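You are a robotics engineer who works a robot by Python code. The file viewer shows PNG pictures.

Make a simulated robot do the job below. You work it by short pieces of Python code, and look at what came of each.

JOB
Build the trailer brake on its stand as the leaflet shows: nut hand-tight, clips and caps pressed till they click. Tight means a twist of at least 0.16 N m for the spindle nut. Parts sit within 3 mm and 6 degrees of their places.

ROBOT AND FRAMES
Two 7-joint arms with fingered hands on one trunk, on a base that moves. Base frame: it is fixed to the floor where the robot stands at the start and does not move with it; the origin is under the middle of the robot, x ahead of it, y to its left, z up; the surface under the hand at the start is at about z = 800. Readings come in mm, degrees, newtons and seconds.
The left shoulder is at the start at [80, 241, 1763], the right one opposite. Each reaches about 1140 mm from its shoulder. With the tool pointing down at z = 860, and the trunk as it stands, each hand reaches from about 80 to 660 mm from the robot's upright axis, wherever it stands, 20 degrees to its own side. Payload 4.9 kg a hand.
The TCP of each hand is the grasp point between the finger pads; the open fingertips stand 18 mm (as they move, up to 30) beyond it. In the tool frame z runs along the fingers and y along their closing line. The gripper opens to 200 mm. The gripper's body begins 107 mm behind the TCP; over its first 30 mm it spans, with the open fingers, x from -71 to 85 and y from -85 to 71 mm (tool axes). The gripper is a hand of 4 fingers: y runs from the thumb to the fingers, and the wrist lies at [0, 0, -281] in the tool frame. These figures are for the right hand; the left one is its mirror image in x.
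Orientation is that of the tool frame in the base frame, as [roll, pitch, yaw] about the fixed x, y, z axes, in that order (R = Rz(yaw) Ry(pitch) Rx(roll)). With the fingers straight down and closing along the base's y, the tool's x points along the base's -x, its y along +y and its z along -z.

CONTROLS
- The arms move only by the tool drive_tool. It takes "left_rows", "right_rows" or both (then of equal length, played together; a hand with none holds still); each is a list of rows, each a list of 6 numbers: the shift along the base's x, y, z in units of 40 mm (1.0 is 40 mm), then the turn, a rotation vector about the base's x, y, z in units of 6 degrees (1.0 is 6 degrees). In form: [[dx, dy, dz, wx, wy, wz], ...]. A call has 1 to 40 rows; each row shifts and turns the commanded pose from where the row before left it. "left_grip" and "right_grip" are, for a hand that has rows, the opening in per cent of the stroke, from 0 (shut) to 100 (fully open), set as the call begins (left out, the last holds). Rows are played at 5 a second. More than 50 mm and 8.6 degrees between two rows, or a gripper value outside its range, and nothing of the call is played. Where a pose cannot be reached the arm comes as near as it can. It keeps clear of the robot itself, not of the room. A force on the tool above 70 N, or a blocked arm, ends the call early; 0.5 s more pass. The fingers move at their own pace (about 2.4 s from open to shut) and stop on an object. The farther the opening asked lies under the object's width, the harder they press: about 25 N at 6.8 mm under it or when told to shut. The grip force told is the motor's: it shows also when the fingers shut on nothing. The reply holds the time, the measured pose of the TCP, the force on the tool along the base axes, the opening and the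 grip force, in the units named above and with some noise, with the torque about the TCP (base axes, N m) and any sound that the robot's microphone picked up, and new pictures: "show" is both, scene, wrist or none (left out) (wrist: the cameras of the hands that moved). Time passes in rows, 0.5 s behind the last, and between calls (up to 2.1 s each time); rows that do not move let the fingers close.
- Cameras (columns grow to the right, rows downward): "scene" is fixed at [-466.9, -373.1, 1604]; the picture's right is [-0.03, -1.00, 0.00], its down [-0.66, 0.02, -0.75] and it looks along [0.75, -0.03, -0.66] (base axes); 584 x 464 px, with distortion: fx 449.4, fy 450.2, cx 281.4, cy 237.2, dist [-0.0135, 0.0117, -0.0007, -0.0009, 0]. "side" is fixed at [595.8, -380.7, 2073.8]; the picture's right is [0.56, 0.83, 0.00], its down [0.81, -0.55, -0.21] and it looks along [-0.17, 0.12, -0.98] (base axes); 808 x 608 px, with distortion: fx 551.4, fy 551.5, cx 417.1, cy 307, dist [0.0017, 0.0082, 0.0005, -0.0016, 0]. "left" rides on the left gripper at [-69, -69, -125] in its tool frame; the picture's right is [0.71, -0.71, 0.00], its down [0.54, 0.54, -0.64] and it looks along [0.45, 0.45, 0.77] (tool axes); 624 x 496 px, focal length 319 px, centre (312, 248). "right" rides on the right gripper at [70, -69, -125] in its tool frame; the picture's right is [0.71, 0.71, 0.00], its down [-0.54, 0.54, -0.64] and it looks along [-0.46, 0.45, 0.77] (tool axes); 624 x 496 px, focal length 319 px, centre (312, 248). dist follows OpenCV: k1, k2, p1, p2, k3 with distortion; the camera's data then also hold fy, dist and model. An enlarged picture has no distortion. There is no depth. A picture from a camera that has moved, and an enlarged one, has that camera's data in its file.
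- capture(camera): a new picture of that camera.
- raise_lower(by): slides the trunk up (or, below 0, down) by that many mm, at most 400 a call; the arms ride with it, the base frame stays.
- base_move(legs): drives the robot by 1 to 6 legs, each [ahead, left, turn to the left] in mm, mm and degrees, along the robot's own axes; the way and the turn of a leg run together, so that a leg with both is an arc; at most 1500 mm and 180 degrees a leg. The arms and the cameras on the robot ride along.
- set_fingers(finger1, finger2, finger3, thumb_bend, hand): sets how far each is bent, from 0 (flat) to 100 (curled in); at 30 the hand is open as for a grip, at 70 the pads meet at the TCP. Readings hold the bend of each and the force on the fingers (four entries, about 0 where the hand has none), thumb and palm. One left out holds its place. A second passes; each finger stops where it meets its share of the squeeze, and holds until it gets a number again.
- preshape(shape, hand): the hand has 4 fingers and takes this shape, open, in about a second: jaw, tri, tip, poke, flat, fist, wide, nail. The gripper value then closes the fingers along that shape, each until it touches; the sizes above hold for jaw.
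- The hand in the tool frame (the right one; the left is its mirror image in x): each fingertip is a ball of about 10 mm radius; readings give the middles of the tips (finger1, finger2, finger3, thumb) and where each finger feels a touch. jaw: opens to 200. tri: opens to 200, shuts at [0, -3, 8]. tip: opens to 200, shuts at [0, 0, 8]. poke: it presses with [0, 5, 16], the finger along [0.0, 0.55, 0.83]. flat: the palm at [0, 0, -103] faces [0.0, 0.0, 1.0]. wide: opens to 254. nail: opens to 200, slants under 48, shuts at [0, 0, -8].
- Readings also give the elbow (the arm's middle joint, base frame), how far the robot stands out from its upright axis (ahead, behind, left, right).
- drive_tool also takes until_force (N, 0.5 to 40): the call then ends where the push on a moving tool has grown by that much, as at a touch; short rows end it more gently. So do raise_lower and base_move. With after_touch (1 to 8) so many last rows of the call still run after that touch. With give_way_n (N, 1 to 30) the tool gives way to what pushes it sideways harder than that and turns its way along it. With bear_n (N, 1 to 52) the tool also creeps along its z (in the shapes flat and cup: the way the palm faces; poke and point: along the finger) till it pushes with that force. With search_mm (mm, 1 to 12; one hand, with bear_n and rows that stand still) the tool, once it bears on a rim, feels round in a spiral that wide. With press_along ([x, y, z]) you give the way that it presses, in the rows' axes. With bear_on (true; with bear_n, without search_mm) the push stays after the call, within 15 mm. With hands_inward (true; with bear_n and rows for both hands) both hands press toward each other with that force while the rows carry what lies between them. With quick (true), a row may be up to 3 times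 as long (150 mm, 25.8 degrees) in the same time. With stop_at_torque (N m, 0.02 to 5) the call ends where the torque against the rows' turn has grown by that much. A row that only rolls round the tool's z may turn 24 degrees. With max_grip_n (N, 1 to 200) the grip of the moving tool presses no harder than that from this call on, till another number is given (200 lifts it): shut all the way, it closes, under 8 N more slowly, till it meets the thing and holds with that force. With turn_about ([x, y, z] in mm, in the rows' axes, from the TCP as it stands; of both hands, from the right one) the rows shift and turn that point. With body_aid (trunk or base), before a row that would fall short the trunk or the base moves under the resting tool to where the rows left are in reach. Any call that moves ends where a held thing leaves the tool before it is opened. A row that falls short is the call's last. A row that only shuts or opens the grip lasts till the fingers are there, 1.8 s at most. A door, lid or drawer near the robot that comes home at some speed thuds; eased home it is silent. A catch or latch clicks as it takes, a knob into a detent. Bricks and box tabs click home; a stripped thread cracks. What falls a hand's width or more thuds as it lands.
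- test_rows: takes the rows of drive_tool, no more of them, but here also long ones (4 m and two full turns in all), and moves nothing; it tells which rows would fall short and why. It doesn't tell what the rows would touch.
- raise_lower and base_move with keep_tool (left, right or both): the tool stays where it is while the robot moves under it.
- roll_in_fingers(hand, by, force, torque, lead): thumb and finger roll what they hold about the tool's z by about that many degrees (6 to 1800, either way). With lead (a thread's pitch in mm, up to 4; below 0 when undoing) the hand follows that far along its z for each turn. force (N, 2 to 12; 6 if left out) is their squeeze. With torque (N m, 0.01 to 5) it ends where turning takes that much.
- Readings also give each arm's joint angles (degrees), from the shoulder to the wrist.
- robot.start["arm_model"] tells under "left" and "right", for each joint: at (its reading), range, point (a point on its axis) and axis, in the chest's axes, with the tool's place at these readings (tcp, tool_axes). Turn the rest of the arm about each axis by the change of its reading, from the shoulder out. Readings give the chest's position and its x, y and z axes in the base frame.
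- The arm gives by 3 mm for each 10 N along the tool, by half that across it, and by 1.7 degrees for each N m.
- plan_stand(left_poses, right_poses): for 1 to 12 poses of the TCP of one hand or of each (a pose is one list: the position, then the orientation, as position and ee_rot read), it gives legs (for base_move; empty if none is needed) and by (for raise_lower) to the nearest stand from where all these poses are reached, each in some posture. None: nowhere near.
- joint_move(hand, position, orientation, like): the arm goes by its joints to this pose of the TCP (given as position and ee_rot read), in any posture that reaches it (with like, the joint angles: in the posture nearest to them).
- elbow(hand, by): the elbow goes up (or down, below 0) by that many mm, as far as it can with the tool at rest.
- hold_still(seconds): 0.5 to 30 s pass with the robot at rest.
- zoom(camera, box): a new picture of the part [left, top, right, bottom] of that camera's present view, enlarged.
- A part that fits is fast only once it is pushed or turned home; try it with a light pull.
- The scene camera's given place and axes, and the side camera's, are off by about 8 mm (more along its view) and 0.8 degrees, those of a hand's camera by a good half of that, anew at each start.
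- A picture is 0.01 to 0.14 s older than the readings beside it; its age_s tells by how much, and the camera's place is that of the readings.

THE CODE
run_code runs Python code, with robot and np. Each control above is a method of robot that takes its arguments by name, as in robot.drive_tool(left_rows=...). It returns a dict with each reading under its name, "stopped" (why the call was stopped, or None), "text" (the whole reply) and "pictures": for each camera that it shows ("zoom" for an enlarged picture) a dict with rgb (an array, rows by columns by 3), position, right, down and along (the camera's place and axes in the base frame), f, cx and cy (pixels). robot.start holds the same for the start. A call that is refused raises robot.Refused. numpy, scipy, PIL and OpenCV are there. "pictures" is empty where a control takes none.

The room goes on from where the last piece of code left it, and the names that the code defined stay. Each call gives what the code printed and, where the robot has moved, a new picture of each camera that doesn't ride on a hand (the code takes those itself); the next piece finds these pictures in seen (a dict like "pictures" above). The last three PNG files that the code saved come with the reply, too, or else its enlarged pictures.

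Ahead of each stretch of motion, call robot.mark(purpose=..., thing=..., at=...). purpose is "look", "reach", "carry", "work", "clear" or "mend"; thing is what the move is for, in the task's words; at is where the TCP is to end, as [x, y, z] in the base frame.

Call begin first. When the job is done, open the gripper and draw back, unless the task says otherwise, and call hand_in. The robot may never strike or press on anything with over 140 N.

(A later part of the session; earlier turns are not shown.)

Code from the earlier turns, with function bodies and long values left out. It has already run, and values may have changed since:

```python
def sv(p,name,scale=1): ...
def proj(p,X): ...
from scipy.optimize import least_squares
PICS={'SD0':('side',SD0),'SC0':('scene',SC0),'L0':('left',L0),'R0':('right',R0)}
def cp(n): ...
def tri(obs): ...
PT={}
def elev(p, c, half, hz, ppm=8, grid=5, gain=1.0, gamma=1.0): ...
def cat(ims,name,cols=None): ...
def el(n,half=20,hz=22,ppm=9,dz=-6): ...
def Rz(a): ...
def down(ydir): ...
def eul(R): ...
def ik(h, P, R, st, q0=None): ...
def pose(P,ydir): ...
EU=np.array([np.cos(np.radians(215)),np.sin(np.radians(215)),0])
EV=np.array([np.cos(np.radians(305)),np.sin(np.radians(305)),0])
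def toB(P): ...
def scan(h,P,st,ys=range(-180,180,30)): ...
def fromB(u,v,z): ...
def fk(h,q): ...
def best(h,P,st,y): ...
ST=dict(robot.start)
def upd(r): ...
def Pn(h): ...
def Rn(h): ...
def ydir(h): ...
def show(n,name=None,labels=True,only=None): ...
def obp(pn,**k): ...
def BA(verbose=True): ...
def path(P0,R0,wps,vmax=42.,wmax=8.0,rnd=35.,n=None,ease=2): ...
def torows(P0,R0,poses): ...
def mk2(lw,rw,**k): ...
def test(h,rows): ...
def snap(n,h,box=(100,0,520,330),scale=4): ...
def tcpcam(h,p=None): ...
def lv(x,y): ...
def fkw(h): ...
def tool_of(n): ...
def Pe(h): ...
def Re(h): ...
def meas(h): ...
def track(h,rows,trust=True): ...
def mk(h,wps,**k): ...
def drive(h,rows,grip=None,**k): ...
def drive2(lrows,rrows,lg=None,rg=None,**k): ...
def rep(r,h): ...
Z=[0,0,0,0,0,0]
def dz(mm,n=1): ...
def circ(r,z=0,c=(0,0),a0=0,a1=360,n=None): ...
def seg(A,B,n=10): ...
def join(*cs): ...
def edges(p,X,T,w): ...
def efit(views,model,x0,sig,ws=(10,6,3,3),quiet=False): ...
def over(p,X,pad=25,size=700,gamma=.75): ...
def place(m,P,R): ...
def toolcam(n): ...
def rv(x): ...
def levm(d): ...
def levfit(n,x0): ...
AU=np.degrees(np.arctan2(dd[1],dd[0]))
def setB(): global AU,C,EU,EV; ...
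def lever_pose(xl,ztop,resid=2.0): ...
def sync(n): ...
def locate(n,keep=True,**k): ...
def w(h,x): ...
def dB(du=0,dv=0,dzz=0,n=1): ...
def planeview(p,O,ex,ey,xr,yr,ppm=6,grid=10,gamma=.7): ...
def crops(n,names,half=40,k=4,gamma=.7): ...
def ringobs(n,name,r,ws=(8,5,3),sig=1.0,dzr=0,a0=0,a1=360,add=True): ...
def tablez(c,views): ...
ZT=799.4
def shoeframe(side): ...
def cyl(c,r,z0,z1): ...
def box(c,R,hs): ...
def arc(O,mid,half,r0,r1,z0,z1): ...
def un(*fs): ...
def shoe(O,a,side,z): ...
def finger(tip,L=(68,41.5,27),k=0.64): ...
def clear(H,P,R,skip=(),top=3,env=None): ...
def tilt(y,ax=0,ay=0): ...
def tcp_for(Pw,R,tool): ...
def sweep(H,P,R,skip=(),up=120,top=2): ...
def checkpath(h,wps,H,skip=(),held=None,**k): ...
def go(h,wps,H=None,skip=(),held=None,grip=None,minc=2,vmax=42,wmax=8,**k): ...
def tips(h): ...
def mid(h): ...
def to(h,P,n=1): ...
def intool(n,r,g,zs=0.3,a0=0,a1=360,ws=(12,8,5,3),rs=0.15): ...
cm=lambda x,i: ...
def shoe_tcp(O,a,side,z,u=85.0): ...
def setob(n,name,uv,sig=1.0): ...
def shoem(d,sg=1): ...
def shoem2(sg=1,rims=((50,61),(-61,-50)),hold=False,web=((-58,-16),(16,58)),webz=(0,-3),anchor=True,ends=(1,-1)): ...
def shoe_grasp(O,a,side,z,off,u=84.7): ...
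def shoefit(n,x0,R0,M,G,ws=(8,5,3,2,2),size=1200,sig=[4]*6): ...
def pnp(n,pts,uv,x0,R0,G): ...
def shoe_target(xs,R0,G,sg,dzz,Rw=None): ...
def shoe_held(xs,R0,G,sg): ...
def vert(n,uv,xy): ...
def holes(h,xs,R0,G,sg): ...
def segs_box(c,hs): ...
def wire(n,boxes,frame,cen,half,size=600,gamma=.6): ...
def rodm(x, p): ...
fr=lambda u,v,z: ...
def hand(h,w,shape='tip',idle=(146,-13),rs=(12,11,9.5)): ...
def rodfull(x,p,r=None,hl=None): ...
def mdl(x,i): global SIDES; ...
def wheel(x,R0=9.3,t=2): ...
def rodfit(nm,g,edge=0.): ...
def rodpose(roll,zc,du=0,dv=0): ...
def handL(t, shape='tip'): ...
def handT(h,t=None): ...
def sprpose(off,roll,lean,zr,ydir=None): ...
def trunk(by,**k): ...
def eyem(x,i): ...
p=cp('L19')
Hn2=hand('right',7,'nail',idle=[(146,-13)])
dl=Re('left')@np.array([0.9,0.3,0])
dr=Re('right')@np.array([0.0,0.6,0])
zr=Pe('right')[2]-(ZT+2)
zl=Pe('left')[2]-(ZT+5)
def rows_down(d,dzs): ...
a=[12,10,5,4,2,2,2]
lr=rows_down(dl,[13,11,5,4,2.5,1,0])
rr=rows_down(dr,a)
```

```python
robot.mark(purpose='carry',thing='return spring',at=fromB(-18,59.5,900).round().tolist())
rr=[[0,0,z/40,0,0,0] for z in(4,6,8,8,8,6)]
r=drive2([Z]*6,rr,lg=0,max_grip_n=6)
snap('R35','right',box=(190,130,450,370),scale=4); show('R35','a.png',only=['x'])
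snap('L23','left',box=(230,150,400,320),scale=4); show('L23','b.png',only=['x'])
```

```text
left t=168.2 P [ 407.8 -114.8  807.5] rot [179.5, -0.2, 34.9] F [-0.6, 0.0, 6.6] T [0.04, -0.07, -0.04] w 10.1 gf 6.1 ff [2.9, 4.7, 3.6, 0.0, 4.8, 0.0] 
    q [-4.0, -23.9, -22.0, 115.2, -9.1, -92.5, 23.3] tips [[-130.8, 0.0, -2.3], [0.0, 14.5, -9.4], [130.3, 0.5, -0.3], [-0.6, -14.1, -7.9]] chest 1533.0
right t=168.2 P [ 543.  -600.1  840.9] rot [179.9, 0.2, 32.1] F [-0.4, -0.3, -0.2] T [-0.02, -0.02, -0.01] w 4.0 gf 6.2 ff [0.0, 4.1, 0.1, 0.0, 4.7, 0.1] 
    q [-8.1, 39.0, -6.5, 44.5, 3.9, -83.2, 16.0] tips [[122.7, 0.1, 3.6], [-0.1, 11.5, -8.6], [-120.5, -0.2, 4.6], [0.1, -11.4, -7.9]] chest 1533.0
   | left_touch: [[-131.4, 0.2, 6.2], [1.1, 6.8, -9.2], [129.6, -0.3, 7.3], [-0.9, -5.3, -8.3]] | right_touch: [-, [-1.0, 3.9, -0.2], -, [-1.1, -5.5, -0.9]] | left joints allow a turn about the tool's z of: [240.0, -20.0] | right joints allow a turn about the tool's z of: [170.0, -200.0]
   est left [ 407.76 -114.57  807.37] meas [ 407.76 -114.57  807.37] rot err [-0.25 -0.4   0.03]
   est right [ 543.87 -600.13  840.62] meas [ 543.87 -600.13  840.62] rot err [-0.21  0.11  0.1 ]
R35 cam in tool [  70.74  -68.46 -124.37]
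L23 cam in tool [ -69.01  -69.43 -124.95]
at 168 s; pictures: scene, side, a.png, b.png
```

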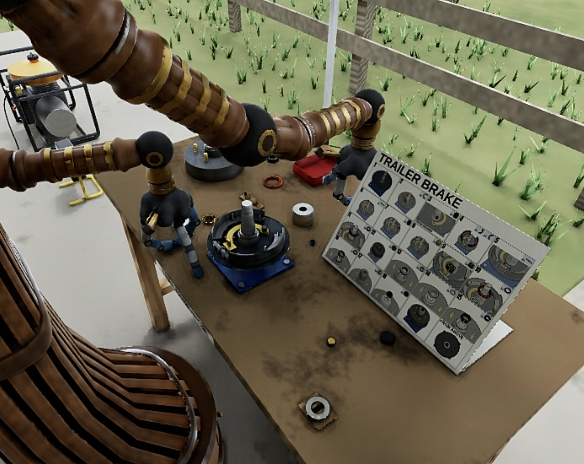

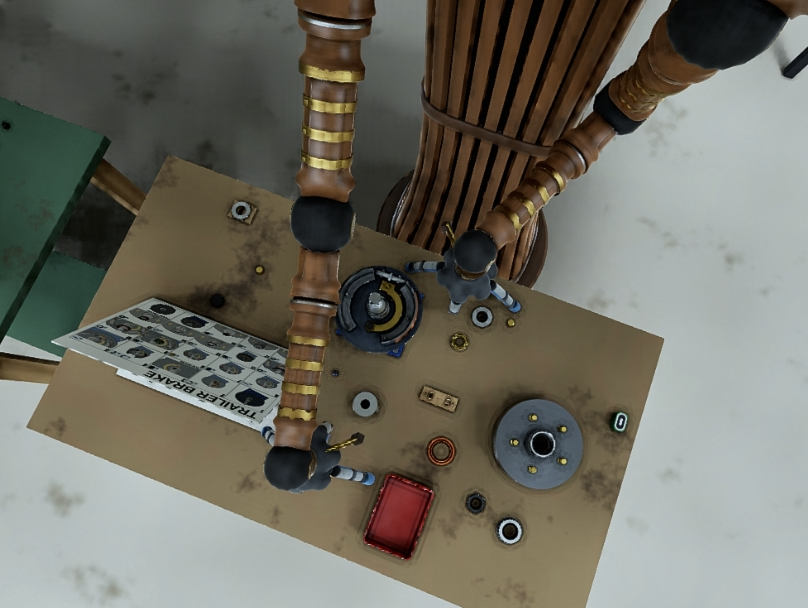

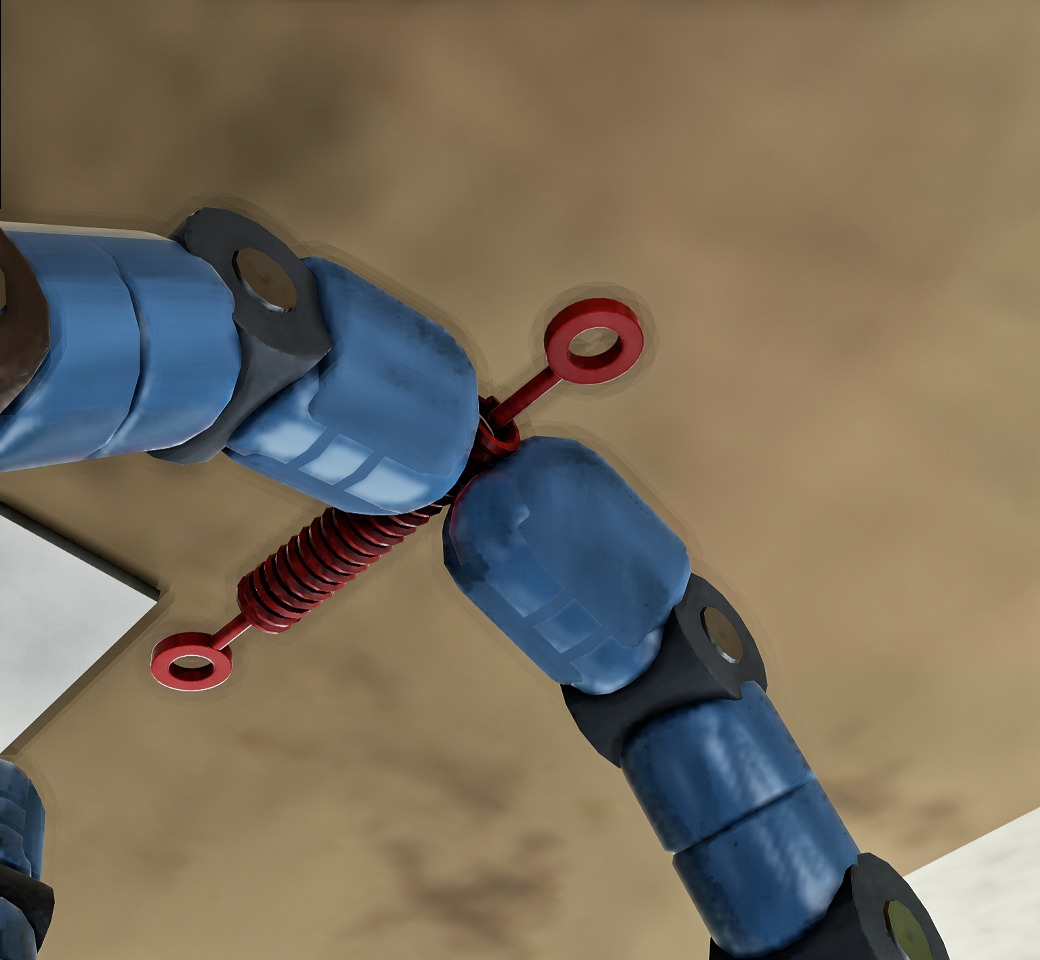

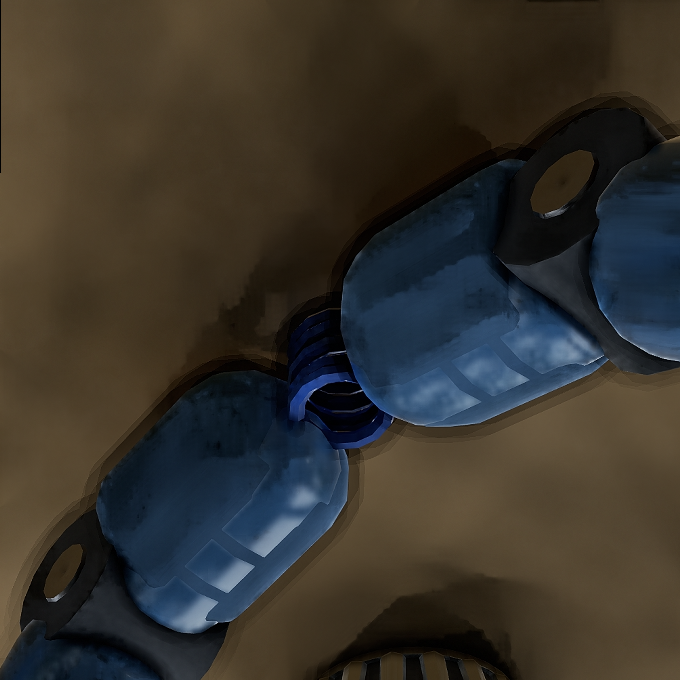

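```python
r=trunk(120)
snap('R36','right',box=(210,180,380,320),scale=6)
snap('L24','left',box=(265,200,369,282),scale=6); show('L24','b.png',only=['x'])
HL=40.35
def sprR_(x): return Rz(x[3])@rv([0,x[4],0])@rv([x[5],0,0])
def sprm(x,i=0):
    # x: centre of the spring (tool), yaw, pitch, roll ; top faces of the eyes at -1.2 (tool z is down)
    m=join(circ(5.92,-1.2,(HL,0),n=60),circ(3.27,-1.2,(HL,0),n=36),circ(5.92,-1.2,(-HL,0),n=60),circ(3.27,-1.2,(-HL,0),n=36))
    return place(m,np.array(x[:3]),sprR_(x))
q=toolcam('R36'); sv(q,'c.png')
x=efit([q],sprm,[-18,-0.5,-1,0,0,12],[3,3,3,3,3,10],ws=(10,7,5,3)); SX=x
X=sprm(x)[0]; cat([over(q,X[:96],pad=25,size=450),over(q,X[96:],pad=25,size=450)],'a.png')
```

```text
left t=170.2 P [ 407.5 -114.1  924.5] rot [179.6, -0.1, 34.8] F [0.2, 0.4, 1.2] T [0.01, 0.02, -0.01] w 10.1 gf 5.3 ff [0.0, 4.6, 0.1, 0.0, 4.7, 0.0] 
    q [-3.9, -24.0, -21.9, 115.0, -9.0, -92.3, 23.1] tips [[-116.0, -0.3, 6.3], [0.0, 14.5, -9.4], [116.3, -0.5, 6.1], [-0.6, -14.1, -7.9]] chest 1653.0
right t=170.2 P [ 545.  -600.5  960.9] rot [179.9, 0.2, 32.1] F [-0.6, -0.7, 0.6] T [0.02, -0.02, 0.0] w 4.0 gf 6.3 ff [0.0, 4.2, 0.0, 0.1, 4.6, 0.0] 
    q [-8.1, 39.1, -6.6, 44.5, 4.0, -83.3, 16.1] tips [[122.7, 0.1, 3.6], [-0.1, 11.5, -8.6], [-120.5, -0.2, 4.6], [0.1, -11.4, -7.9]] chest 1653.0
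   | left_touch: [-, [0.8, 6.9, -8.3], -, [-0.8, -6.4, -8.0]] | right_touch: [-, [-1.4, 4.4, -0.8], -, [-1.8, -4.9, -1.3]]
  est left [ 407.18 -113.46  924.73] meas [ 407.18 -113.46  924.73]
  est right [ 544.7  -600.13  960.63] meas [ 545.52 -600.12  960.65]
R36 cam in tool [  70.41  -69.25 -124.67]
L24 cam in tool [ -69.39  -70.16 -125.61]
fit [-17.92  -0.47  -1.12   0.85  -1.14  12.27] med res 0.34
at 170 s; pictures: scene, side, b.png, c.png, a.png
```

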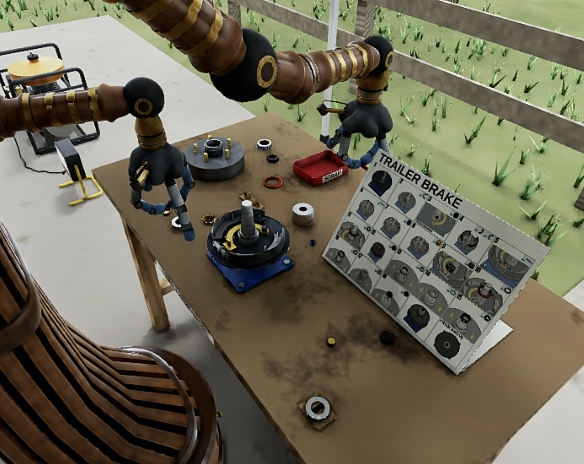

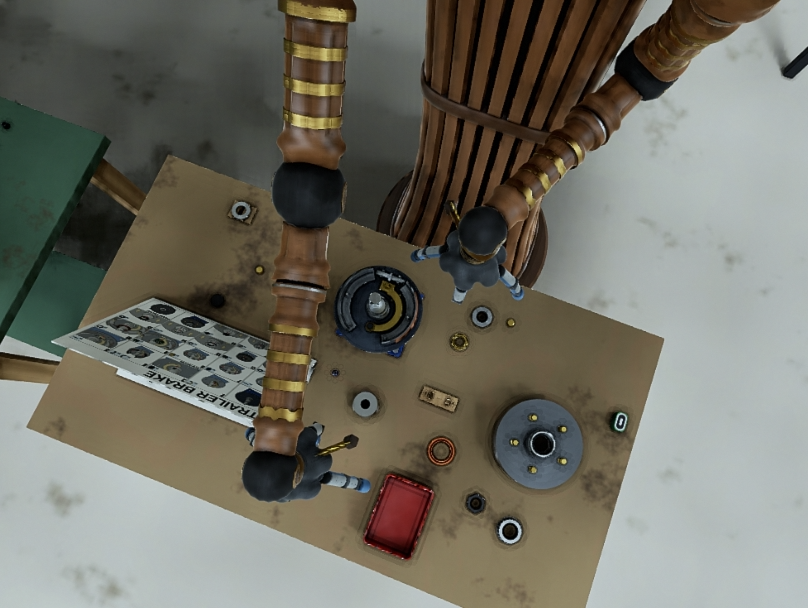

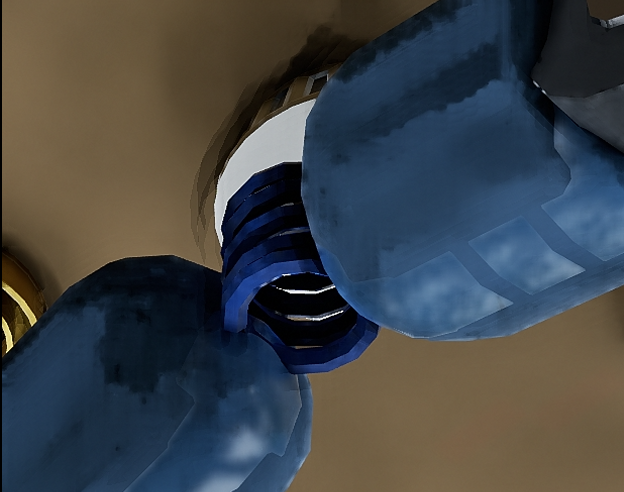

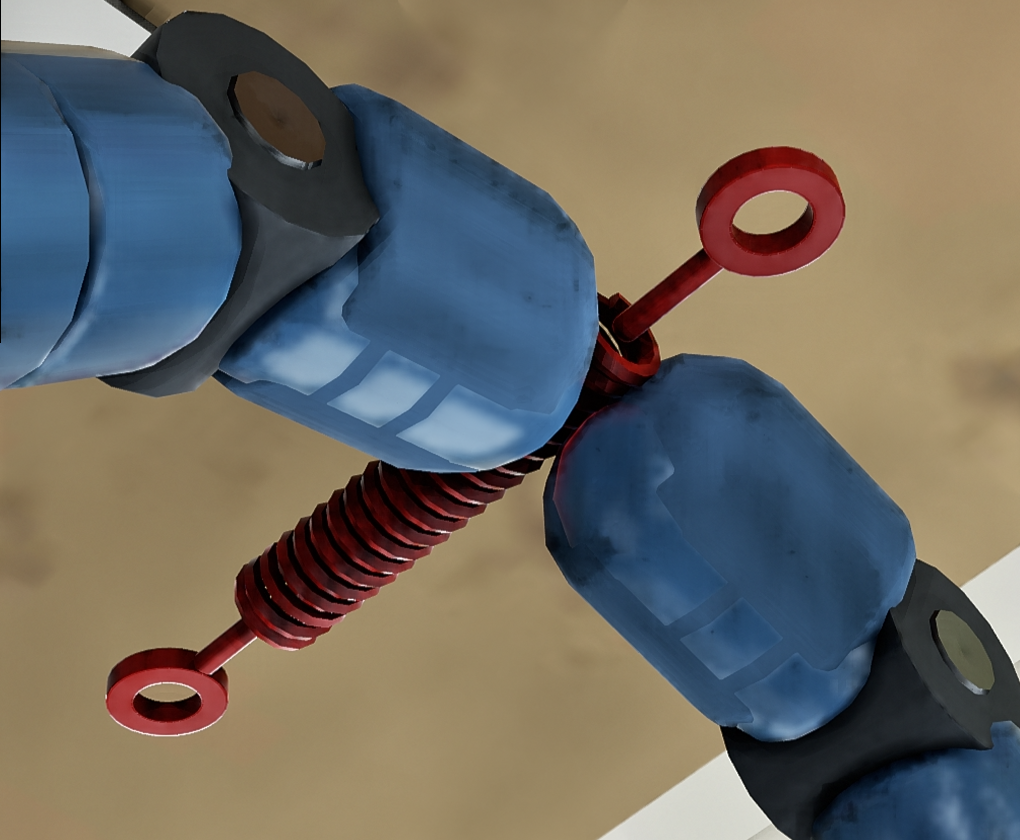

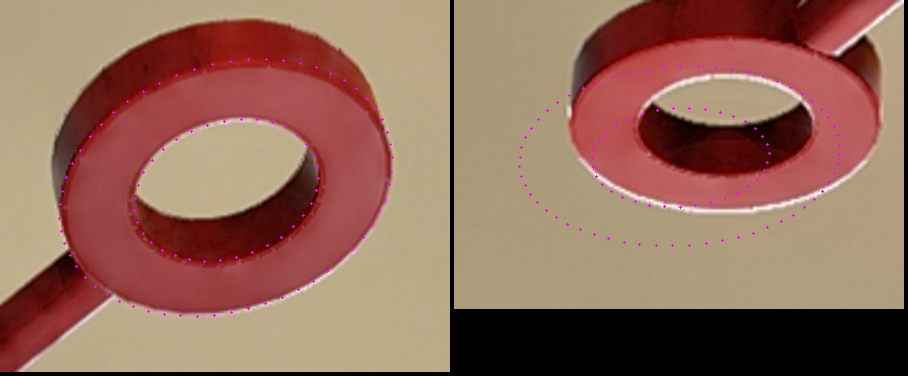

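```python
RO,RI=5.92,3.27
def sprm(x,i=0):
    ro,ri=(x[6],x[7]) if len(x)>6 else (RO,RI)
    m=join(circ(ro,-1.2,(HL,0),n=60),circ(ri,-1.2,(HL,0),n=36),circ(ro,-1.2,(-HL,0),n=60),circ(ri,-1.2,(-HL,0),n=36))
    return place(m,np.array(x[:3]),sprR_(x))
def eyes(x): return np.array(x[:3])+np.array([[HL,0,-1.2],[-HL,0,-1.2]])@sprR_(x).T
def sprfit(nm,uv,g,free=False,sig=[3,3,3,3,5,10]):
    q=toolcam(nm); g=np.array(g,float)
    if uv is not None:
        s=least_squares(lambda x:np.concatenate([(proj(q,eyes(x))-np.array(uv)).ravel(),(x-g)/np.array([9,9,1.5,9,2,.1])]),g); g=s.x
    if free: g=[*g,RO,RI]; sig=[*sig,.3,.3]
    x=efit([q],sprm,g,sig,ws=(5,4,3,3)); X=sprm(x)[0]
    return x,[over(q,X[:96],pad=25,size=450),over(q,X[96:],pad=25,size=450)]
x0,i0=sprfit('R33',[(592,356),(183,679)],[-18,0,-1.5,0,0,0],free=True,sig=[3,3,3,3,.02,.1]); RO,RI=x0[6:8]
SX,i1=sprfit('R36',[(773,220),(167,703)],[-18,0,-1,0,0,14])
cat(i0+i1,'a.png',cols=2)
```

```text
fit [-18.35   0.15  -1.75   0.23   0.01  -0.     5.92   3.26] med res 0.11
fit [-18.18   0.57   0.7   -0.09   0.5   11.96] med res 0.51
at 170 s; pictures: a.png
```

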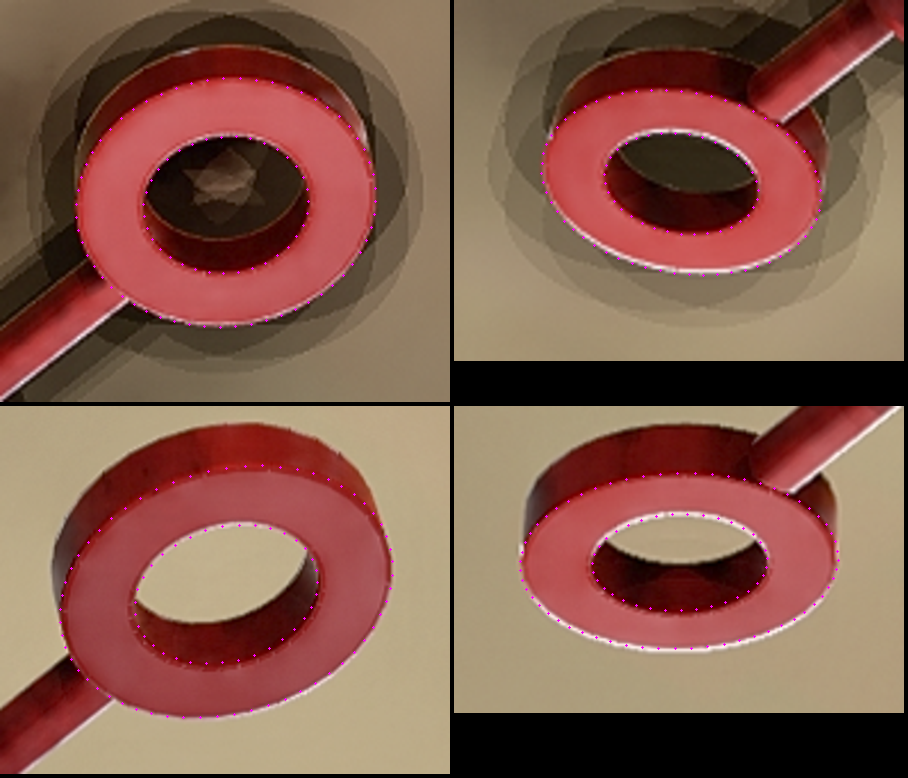

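```python
H=handT('right')
def sprpose2(x,eyetilt,lean,zshort,du=0,dv=0):
    # spring frame in the world: x along +u, y toward -v, z down ; then tilted outward and leaned toward +u
    Rw=rv(EV*lean)@rv(EU*-eyetilt)@down(AU-90)
    R=Rw@sprR_(x).T
    cz=zshort+HL*np.sin(np.radians(lean))
    return tcp_for(fromB(du,59.5+dv,cz),R,x[:3]),R
for zs in(884,886):
  for et in(0,4,8,12):
    o=[]
    for lean in(2,4,6,9,12):
        P,R=sprpose2(SX,et,lean,zs); c=clear(H,P,R,top=2); o.append('%d(far %.1f):%.1f%s/%.1f%s'%(lean,zs+2*HL*np.sin(np.radians(lean)),c[0][0],c[0][1][:4],c[1][0],c[1][1][:5]))
    print(zs,et,o)
P,R=sprpose2(SX,8,5,900); print(toB(P),eul(R))
wps=[(fromB(0,250,1030),None,90),(P+[0,0,70]+EV*25,R,93),(P,R)]
wps=[(fromB(-15,240,1040),down(20)),(P+[0,0,80]+EV*30,R,100),(P,R)]
checkpath('right',wps,H); test('right',mk('right',wps))
```

```text
884 0 ['2(far 886.8):-3.9spin/4.5clip', '4(far 889.6):-2.0spin/5.1clip', '6(far 892.4):-0.0spin/5.8clip', '9(far 896.6):2.5spin/6.7clip', '12(far 900.8):3.9spin/7.7clip']
884 4 ['2(far 886.8):-2.4spin/5.0clip', '4(far 889.6):-0.4spin/5.6clip', '6(far 892.4):1.5spin/6.3clip', '9(far 896.6):4.5spin/7.3clip', '12(far 900.8):6.2spin/7.9clip']
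884 8 ['2(far 886.8):-0.0spin/3.8plate', '4(far 889.6):1.8spin/4.6plate', '6(far 892.4):3.8spin/5.3plate', '9(far 896.6):6.5plat/6.7spind', '12(far 900.8):7.6plat/8.1clip']
884 12 ['2(far 886.8):1.0plat/2.9spind', '4(far 889.6):1.8plat/4.7spind', '6(far 892.4):2.5plat/6.6spind', '9(far 896.6):3.7plat/8.1clip', '12(far 900.8):4.8plat/8.3clip']
886 0 ['2(far 888.8):-3.9spin/5.5clip', '4(far 891.6):-2.0spin/6.2clip', '6(far 894.4):-0.0spin/6.9clip', '9(far 898.6):2.7spin/8.0clip', '12(far 902.8):4.1spin/8.2clip']
886 4 ['2(far 888.8):-2.4spin/6.1clip', '4(far 891.6):-0.4spin/6.8clip', '6(far 894.4):1.5spin/7.5clip', '9(far 898.6):4.5spin/8.1clip', '12(far 902.8):6.7spin/8.5clip']
886 8 ['2(far 888.8):-0.0spin/5.8plate', '4(far 891.6):1.8spin/6.6plate', '6(far 894.4):3.8spin/7.3plate', '9(far 898.6):6.7spin/8.3clip', '12(far 902.8):8.7clip/9.2spind']
886 12 ['2(far 888.8):2.9spin/3.0plate', '4(far 891.6):3.7plat/4.7spind', '6(far 894.4):4.5plat/6.6spind', '9(far 898.6):5.6plat/8.5clip', '12(far 902.8):6.8plat/8.9clip']
[ 18.14  60.19 902.25] [ 160.01    5.44 -145.39]
path 28 rows [(2.8, 'spindle', 'f2', 27), (11.1, 'shoeR', 'th', 27), (16.0, 'clip', 'f2n', 27), (16.3, 'ancR', 'thn', 27)]
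28 rows: every row is in reach
right fingertips at the last pose, as now bent (base frame): [[268.0, -440.0, 887.0], [364.0, -367.0, 914.0], [467.0, -302.0, 910.0], [377.0, -383.0, 906.0]]
at 170 s; pictures: scene, side
```

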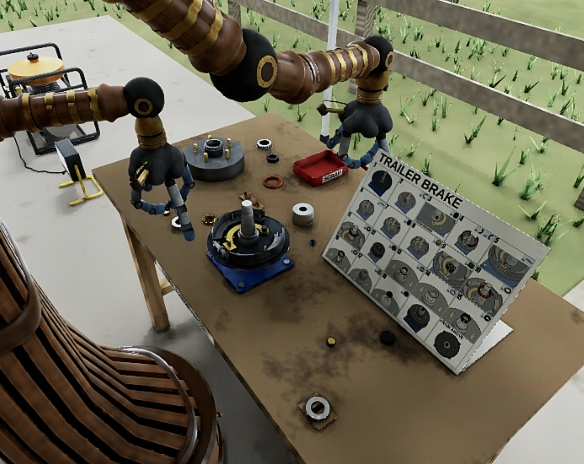

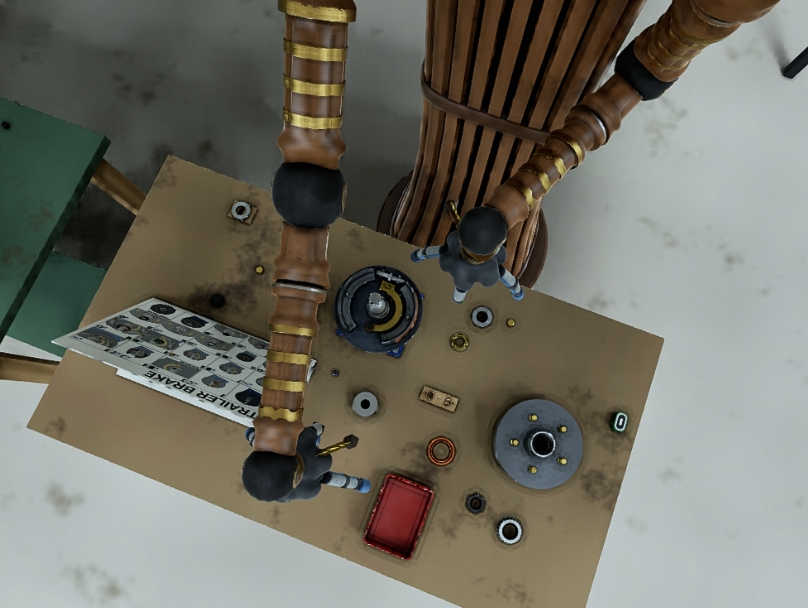

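```python
P,R=sprpose2(SX,7,4.2,899.5)
held=np.array([[*(SX[:3]+sprR_(SX)@[t,0,0]),4] for t in np.linspace(-42,42,15)])
wps=[(fromB(-20,250,1030),down(10)),(P+[0,0,60]+EV*30+EU*4,R,108),(P+[0,0,12]+EV*4+EU*1,R),(P,R)]
checkpath('right',wps,H,held=held,skip=('ancR','ancL','shoeR','shoeL','clip','pivot','plate','lever'))
r=go('right',wps,H,held=held,minc=1,wmax=8.3)
snap('R37','right',box=(180,130,440,370),scale=5); show('R37','a.png',only=['ancL','ancR','holdL','holdR','cliptop','baseA','stub1','stub2'])
```

```text
path 27 rows [(1.4, 'spindle', 'f2', 26), (26.4, 'leaflet', 'b', 2), (41.4, 'fin', 'bn', 0), (51.5, 'holdR', 'f2', 26)]
path 26 rows [(1.4, 'ancR', 'held', 25), (1.4, 'spindle', 'f2', 25), (4.2, 'shoeR', 'held', 25), (6.4, 'shoeL', 'held', 25)]
right t=176.1 P [ 369.9 -371.6  901.8] rot [160.6, 4.9, -145.3] F [0.3, 1.0, -1.3] T [0.01, 0.0, 0.01] w 4.0 gf 6.3 ff [0.0, 4.3, 0.0, 0.1, 4.9, 0.0] 
    q [19.7, 10.8, -37.6, 79.7, 17.2, -105.1, -161.6] tips [[122.7, 0.1, 3.6], [-0.1, 11.5, -8.6], [-120.5, -0.2, 4.6], [0.1, -11.4, -7.9]] chest 1653.3
   | left_touch: [-, [1.3, 7.0, -9.3], -, [-1.8, -6.2, -7.8]] | right_touch: [-, [-0.9, 4.4, -0.8], -, [0.0, -5.2, -1.6]] | right joints allow a turn about the tool's z of: [340.0, -10.0]
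   est right [ 371.07 -370.94  902.06] meas [ 371.09 -370.83  902.15] rot err [0.47 0.03 0.14]
R37 cam in tool [  66.29  -69.22 -125.53]
at 176 s; pictures: scene, side, a.png
```

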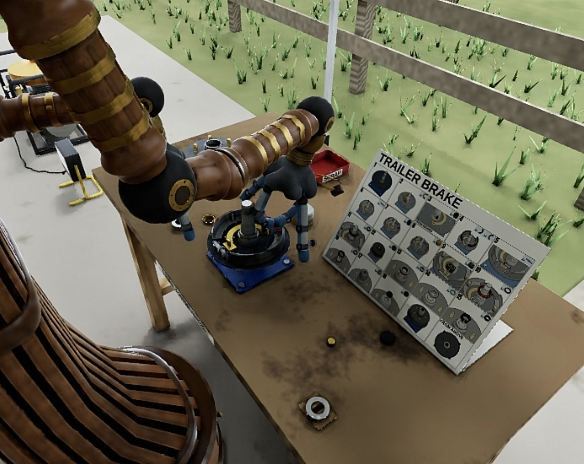

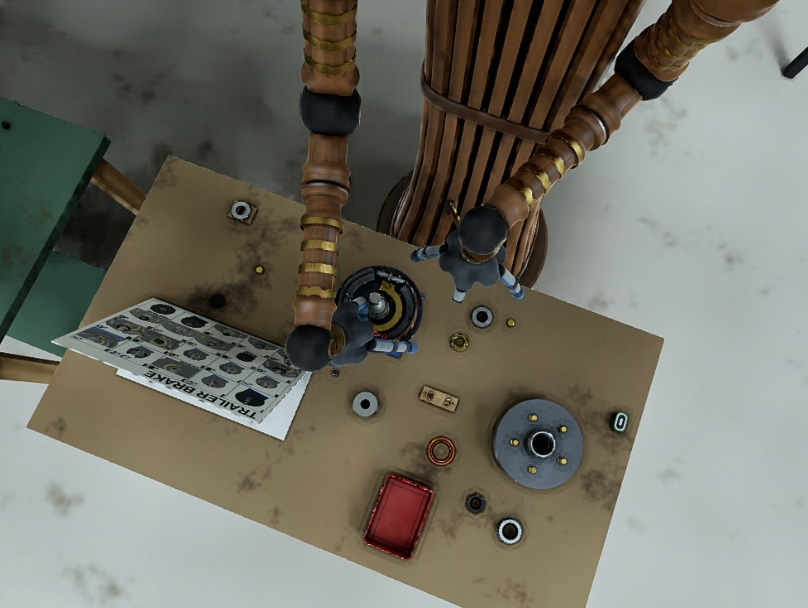

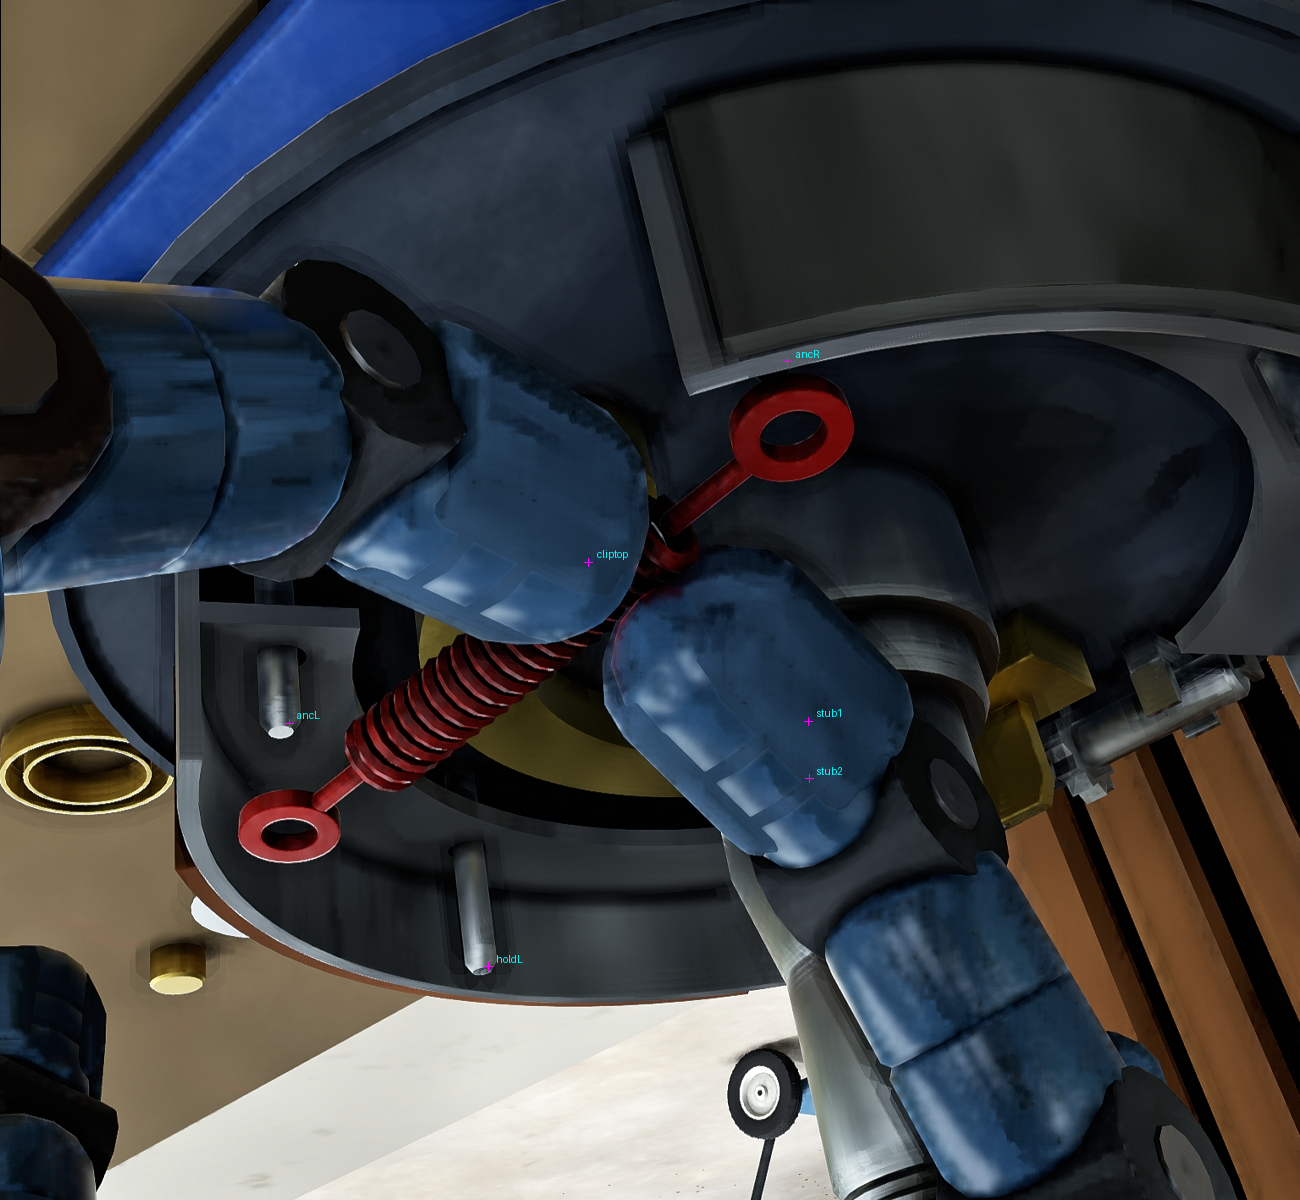

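```python
snap('R38','right',box=(160,90,500,370),scale=5)
print(proj(cp('R38'),np.array([PT[k] for k in ['ancL','holdL','holdR','capL','retainer','baseA']])))
cat(crops('R38',['ancL','holdL','holdR','capL','retainer','ancR'],half=50,k=4),'a.png',cols=3)
```

```text
R38 cam in tool [  66.29  -69.22 -125.53]
[[ 389.35  923.36]
 [ 588.08 1166.94]
 [1462.5   686.05]
 [ 276.   1181.24]
 [ 188.91  972.55]
 [ 870.29 -116.71]]
at 176 s; pictures: a.png
```

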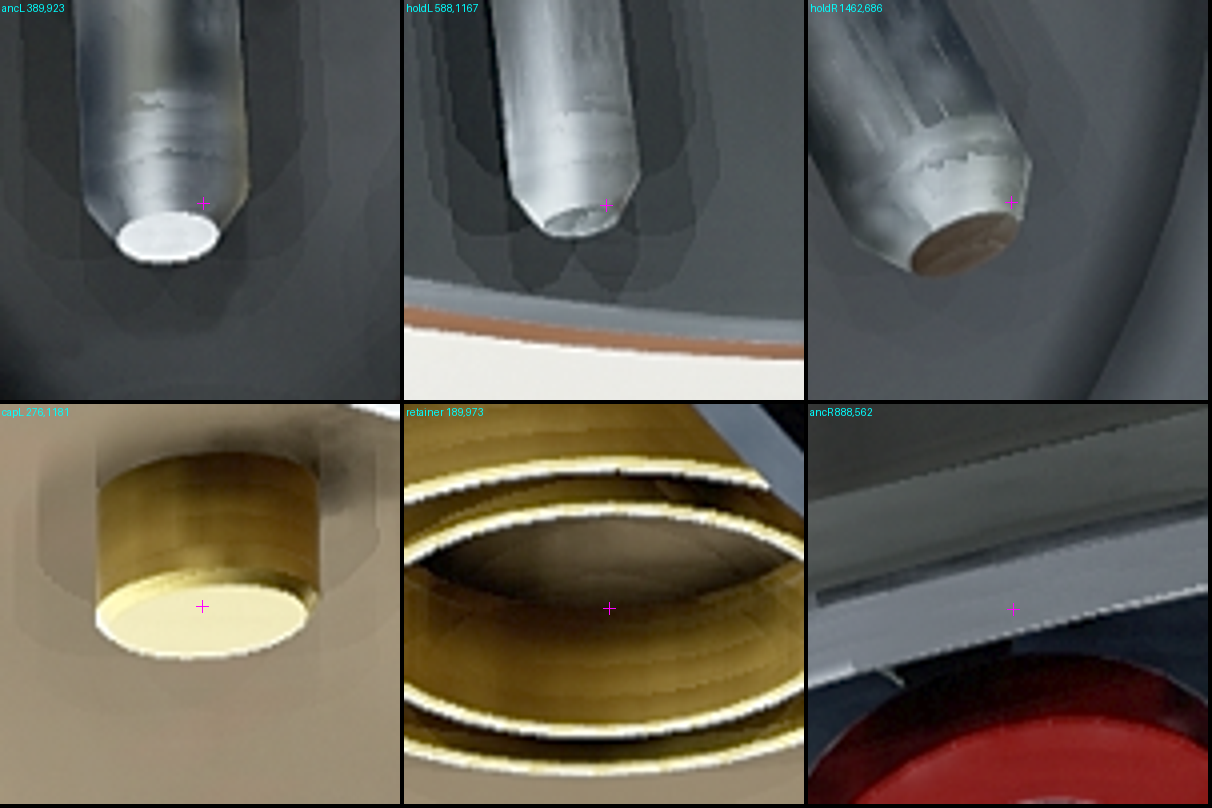

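```python
PT['ancL']=fromB(-40.26,59.69,893.8); PT['ancR']=fromB(40.26,59.69,893.8); PT['holdL']=fromB(-72,0,903.8); PT['holdR']=fromB(72,0,903.8)
locate('R38',ancL=(380.5,931.75,.5),holdL=(581.5,1170.75,.5),holdR=(1450.75,696.5,.5),capL=(275.75,1185,2),retainer=(187.5,975.3,2))
SX2,i1=sprfit('R38',None,SX)
def eyesB(x): return [toB(w('right',e+sprR_(x)@[0,0,1.2])).round(2) for e in eyes(x)]
print(eyesB(SX2)); cat(i1,'a.png')
print(clear(handT('right'),Pe('right'),Re('right')))
```

```text
locate R38 [ 1.26 -1.08 -0.84 -0.01 -0.05  0.05] res [ 0.6 -0.3 -0.8  0.3  0.2 -0.1 -0.6 -0.3 -0.5  0.9]
sync right by [-0.14 -0.22  0.2 ] [-0.02  0.02 -0.05]
fit [-18.27   0.61   0.59  -0.11   0.6   11.55] med res 0.02
[array([ 39.91,  59.09, 900.41]), array([-40.56,  58.95, 906.5 ])]
[(1.5, 'spindle', 'f2'), (11.4, 'shoeR', 'th'), (15.7, 'clip', 'f2n')]
at 176 s; pictures: a.png
```

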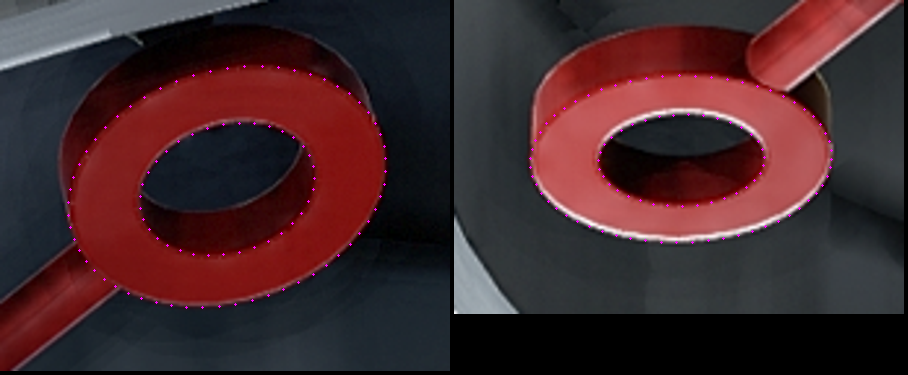

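```python
b=robot.capture(camera='side')['pictures']['side']; u,v=proj(b,fromB(0,0,885))
snap('SD5','side',box=(int(u)-55,int(v)-52,int(u)+55,int(v)+52),scale=6)
b=robot.capture(camera='scene')['pictures']['scene']; u,v=proj(b,fromB(0,20,890))
snap('SC5','scene',box=(int(u)-48,int(v)-38,int(u)+48,int(v)+38),scale=6)
Ew=[w('right',e) for e in eyes(SX2)]
o=[]
for n in('SD5','SC5'):
    X=np.array(Ew+[PT[k] for k in('ancL','ancR','holdL','holdR','cliptop')]); o.append(over(cp(n),X,pad=30,size=900,gamma=.6))
o[0].save('a.png'); o[1].save('b.png')
```

```text
at 176 s; pictures: a.png, b.png
```

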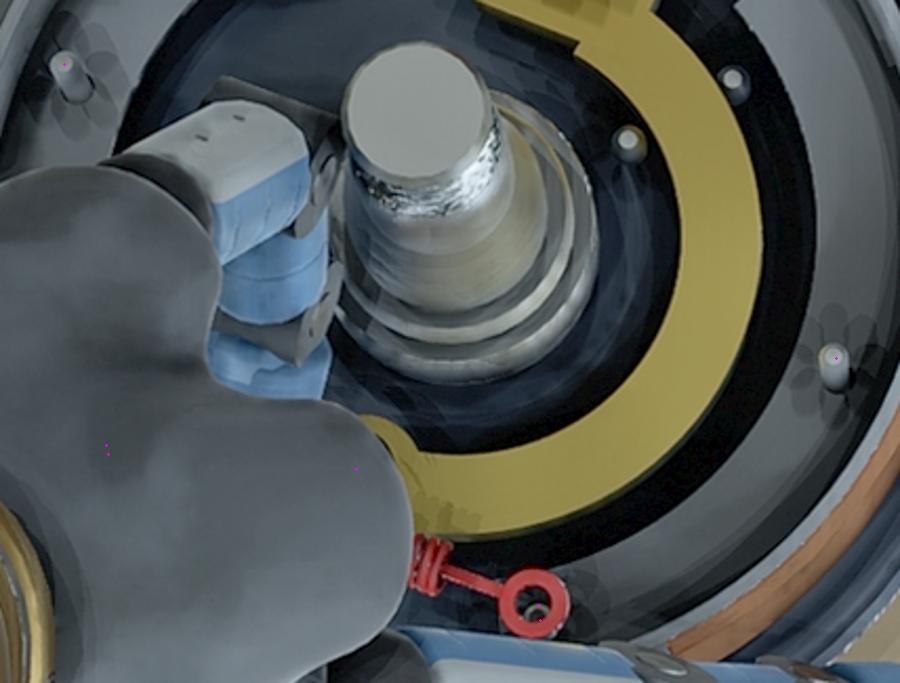

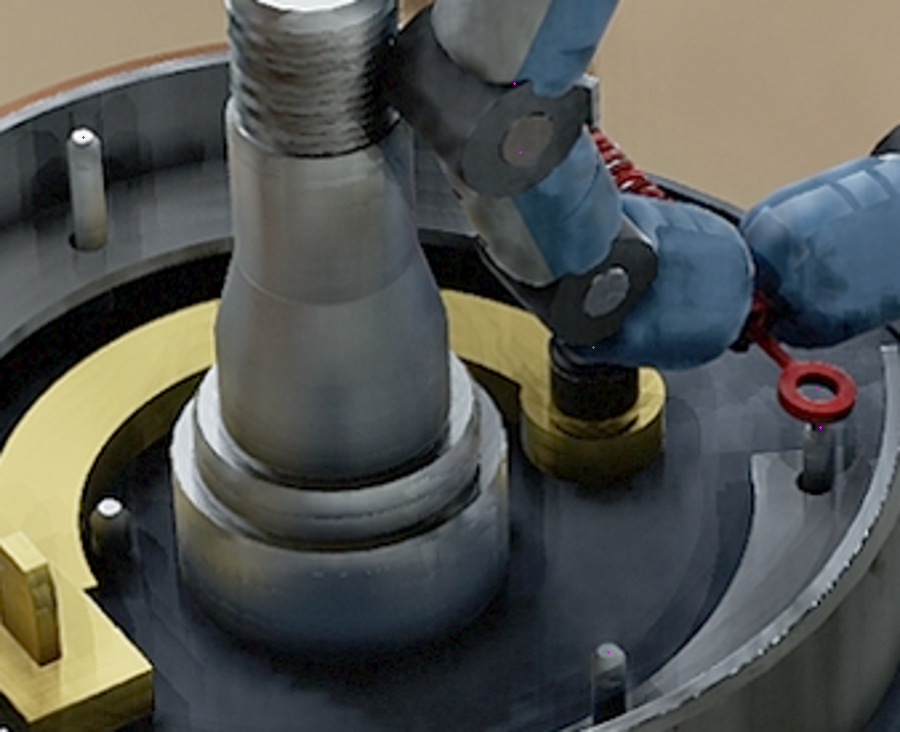

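```python
z0=Pe('right')[2]
r=drive('right',dB(0.35,0.65,-2.5,1)+dB(0,0,-13.2,7),until_force=2.5)
print('dz',Pe('right')[2]-z0)
snap('R39','right',box=(180,130,440,370),scale=5); show('R39','a.png',only=['ancL','ancR','holdL','holdR'])
b=robot.capture(camera='scene')['pictures']['scene']; u,v=proj(b,fromB(0,20,890))
snap('SC6','scene',box=(int(u)-48,int(v)-38,int(u)+48,int(v)+38),scale=6); sv(PICS['SC6'][1],'b.png',1.6)
```

```text
right t=178.2 P [ 370.4 -371.2  885.8] rot [160.6, 4.9, -145.2] F [0.5, 0.4, 0.1] T [0.05, -0.01, 0.02] w 4.6 gf 5.4 ff [0.0, 4.9, 0.0, 0.0, 5.5, 0.1] 
    q [19.4, 11.2, -37.7, 77.1, 17.4, -103.0, -162.0] tips [[122.7, 0.1, 3.6], [-0.1, 11.5, -8.6], [-116.1, 0.2, 6.7], [0.1, -11.4, -7.9]] chest 1653.3
   | left_touch: [-, [1.1, 6.7, -8.6], -, [-0.9, -5.9, -7.5]] | right_touch: [-, [-0.3, 3.5, -0.4], -, [2.9, -5.5, -1.5]] | right joints allow a turn about the tool's z of: [340.0, -10.0]
   est right [ 370.98 -371.81  886.54] meas [ 370.67 -371.11  886.39] rot err [ 0.03 -0.07  0.12]
dz -15.718230753419562
R39 cam in tool [  68.8   -68.95 -126.09]
at 178 s; pictures: scene, side, a.png, b.png
```

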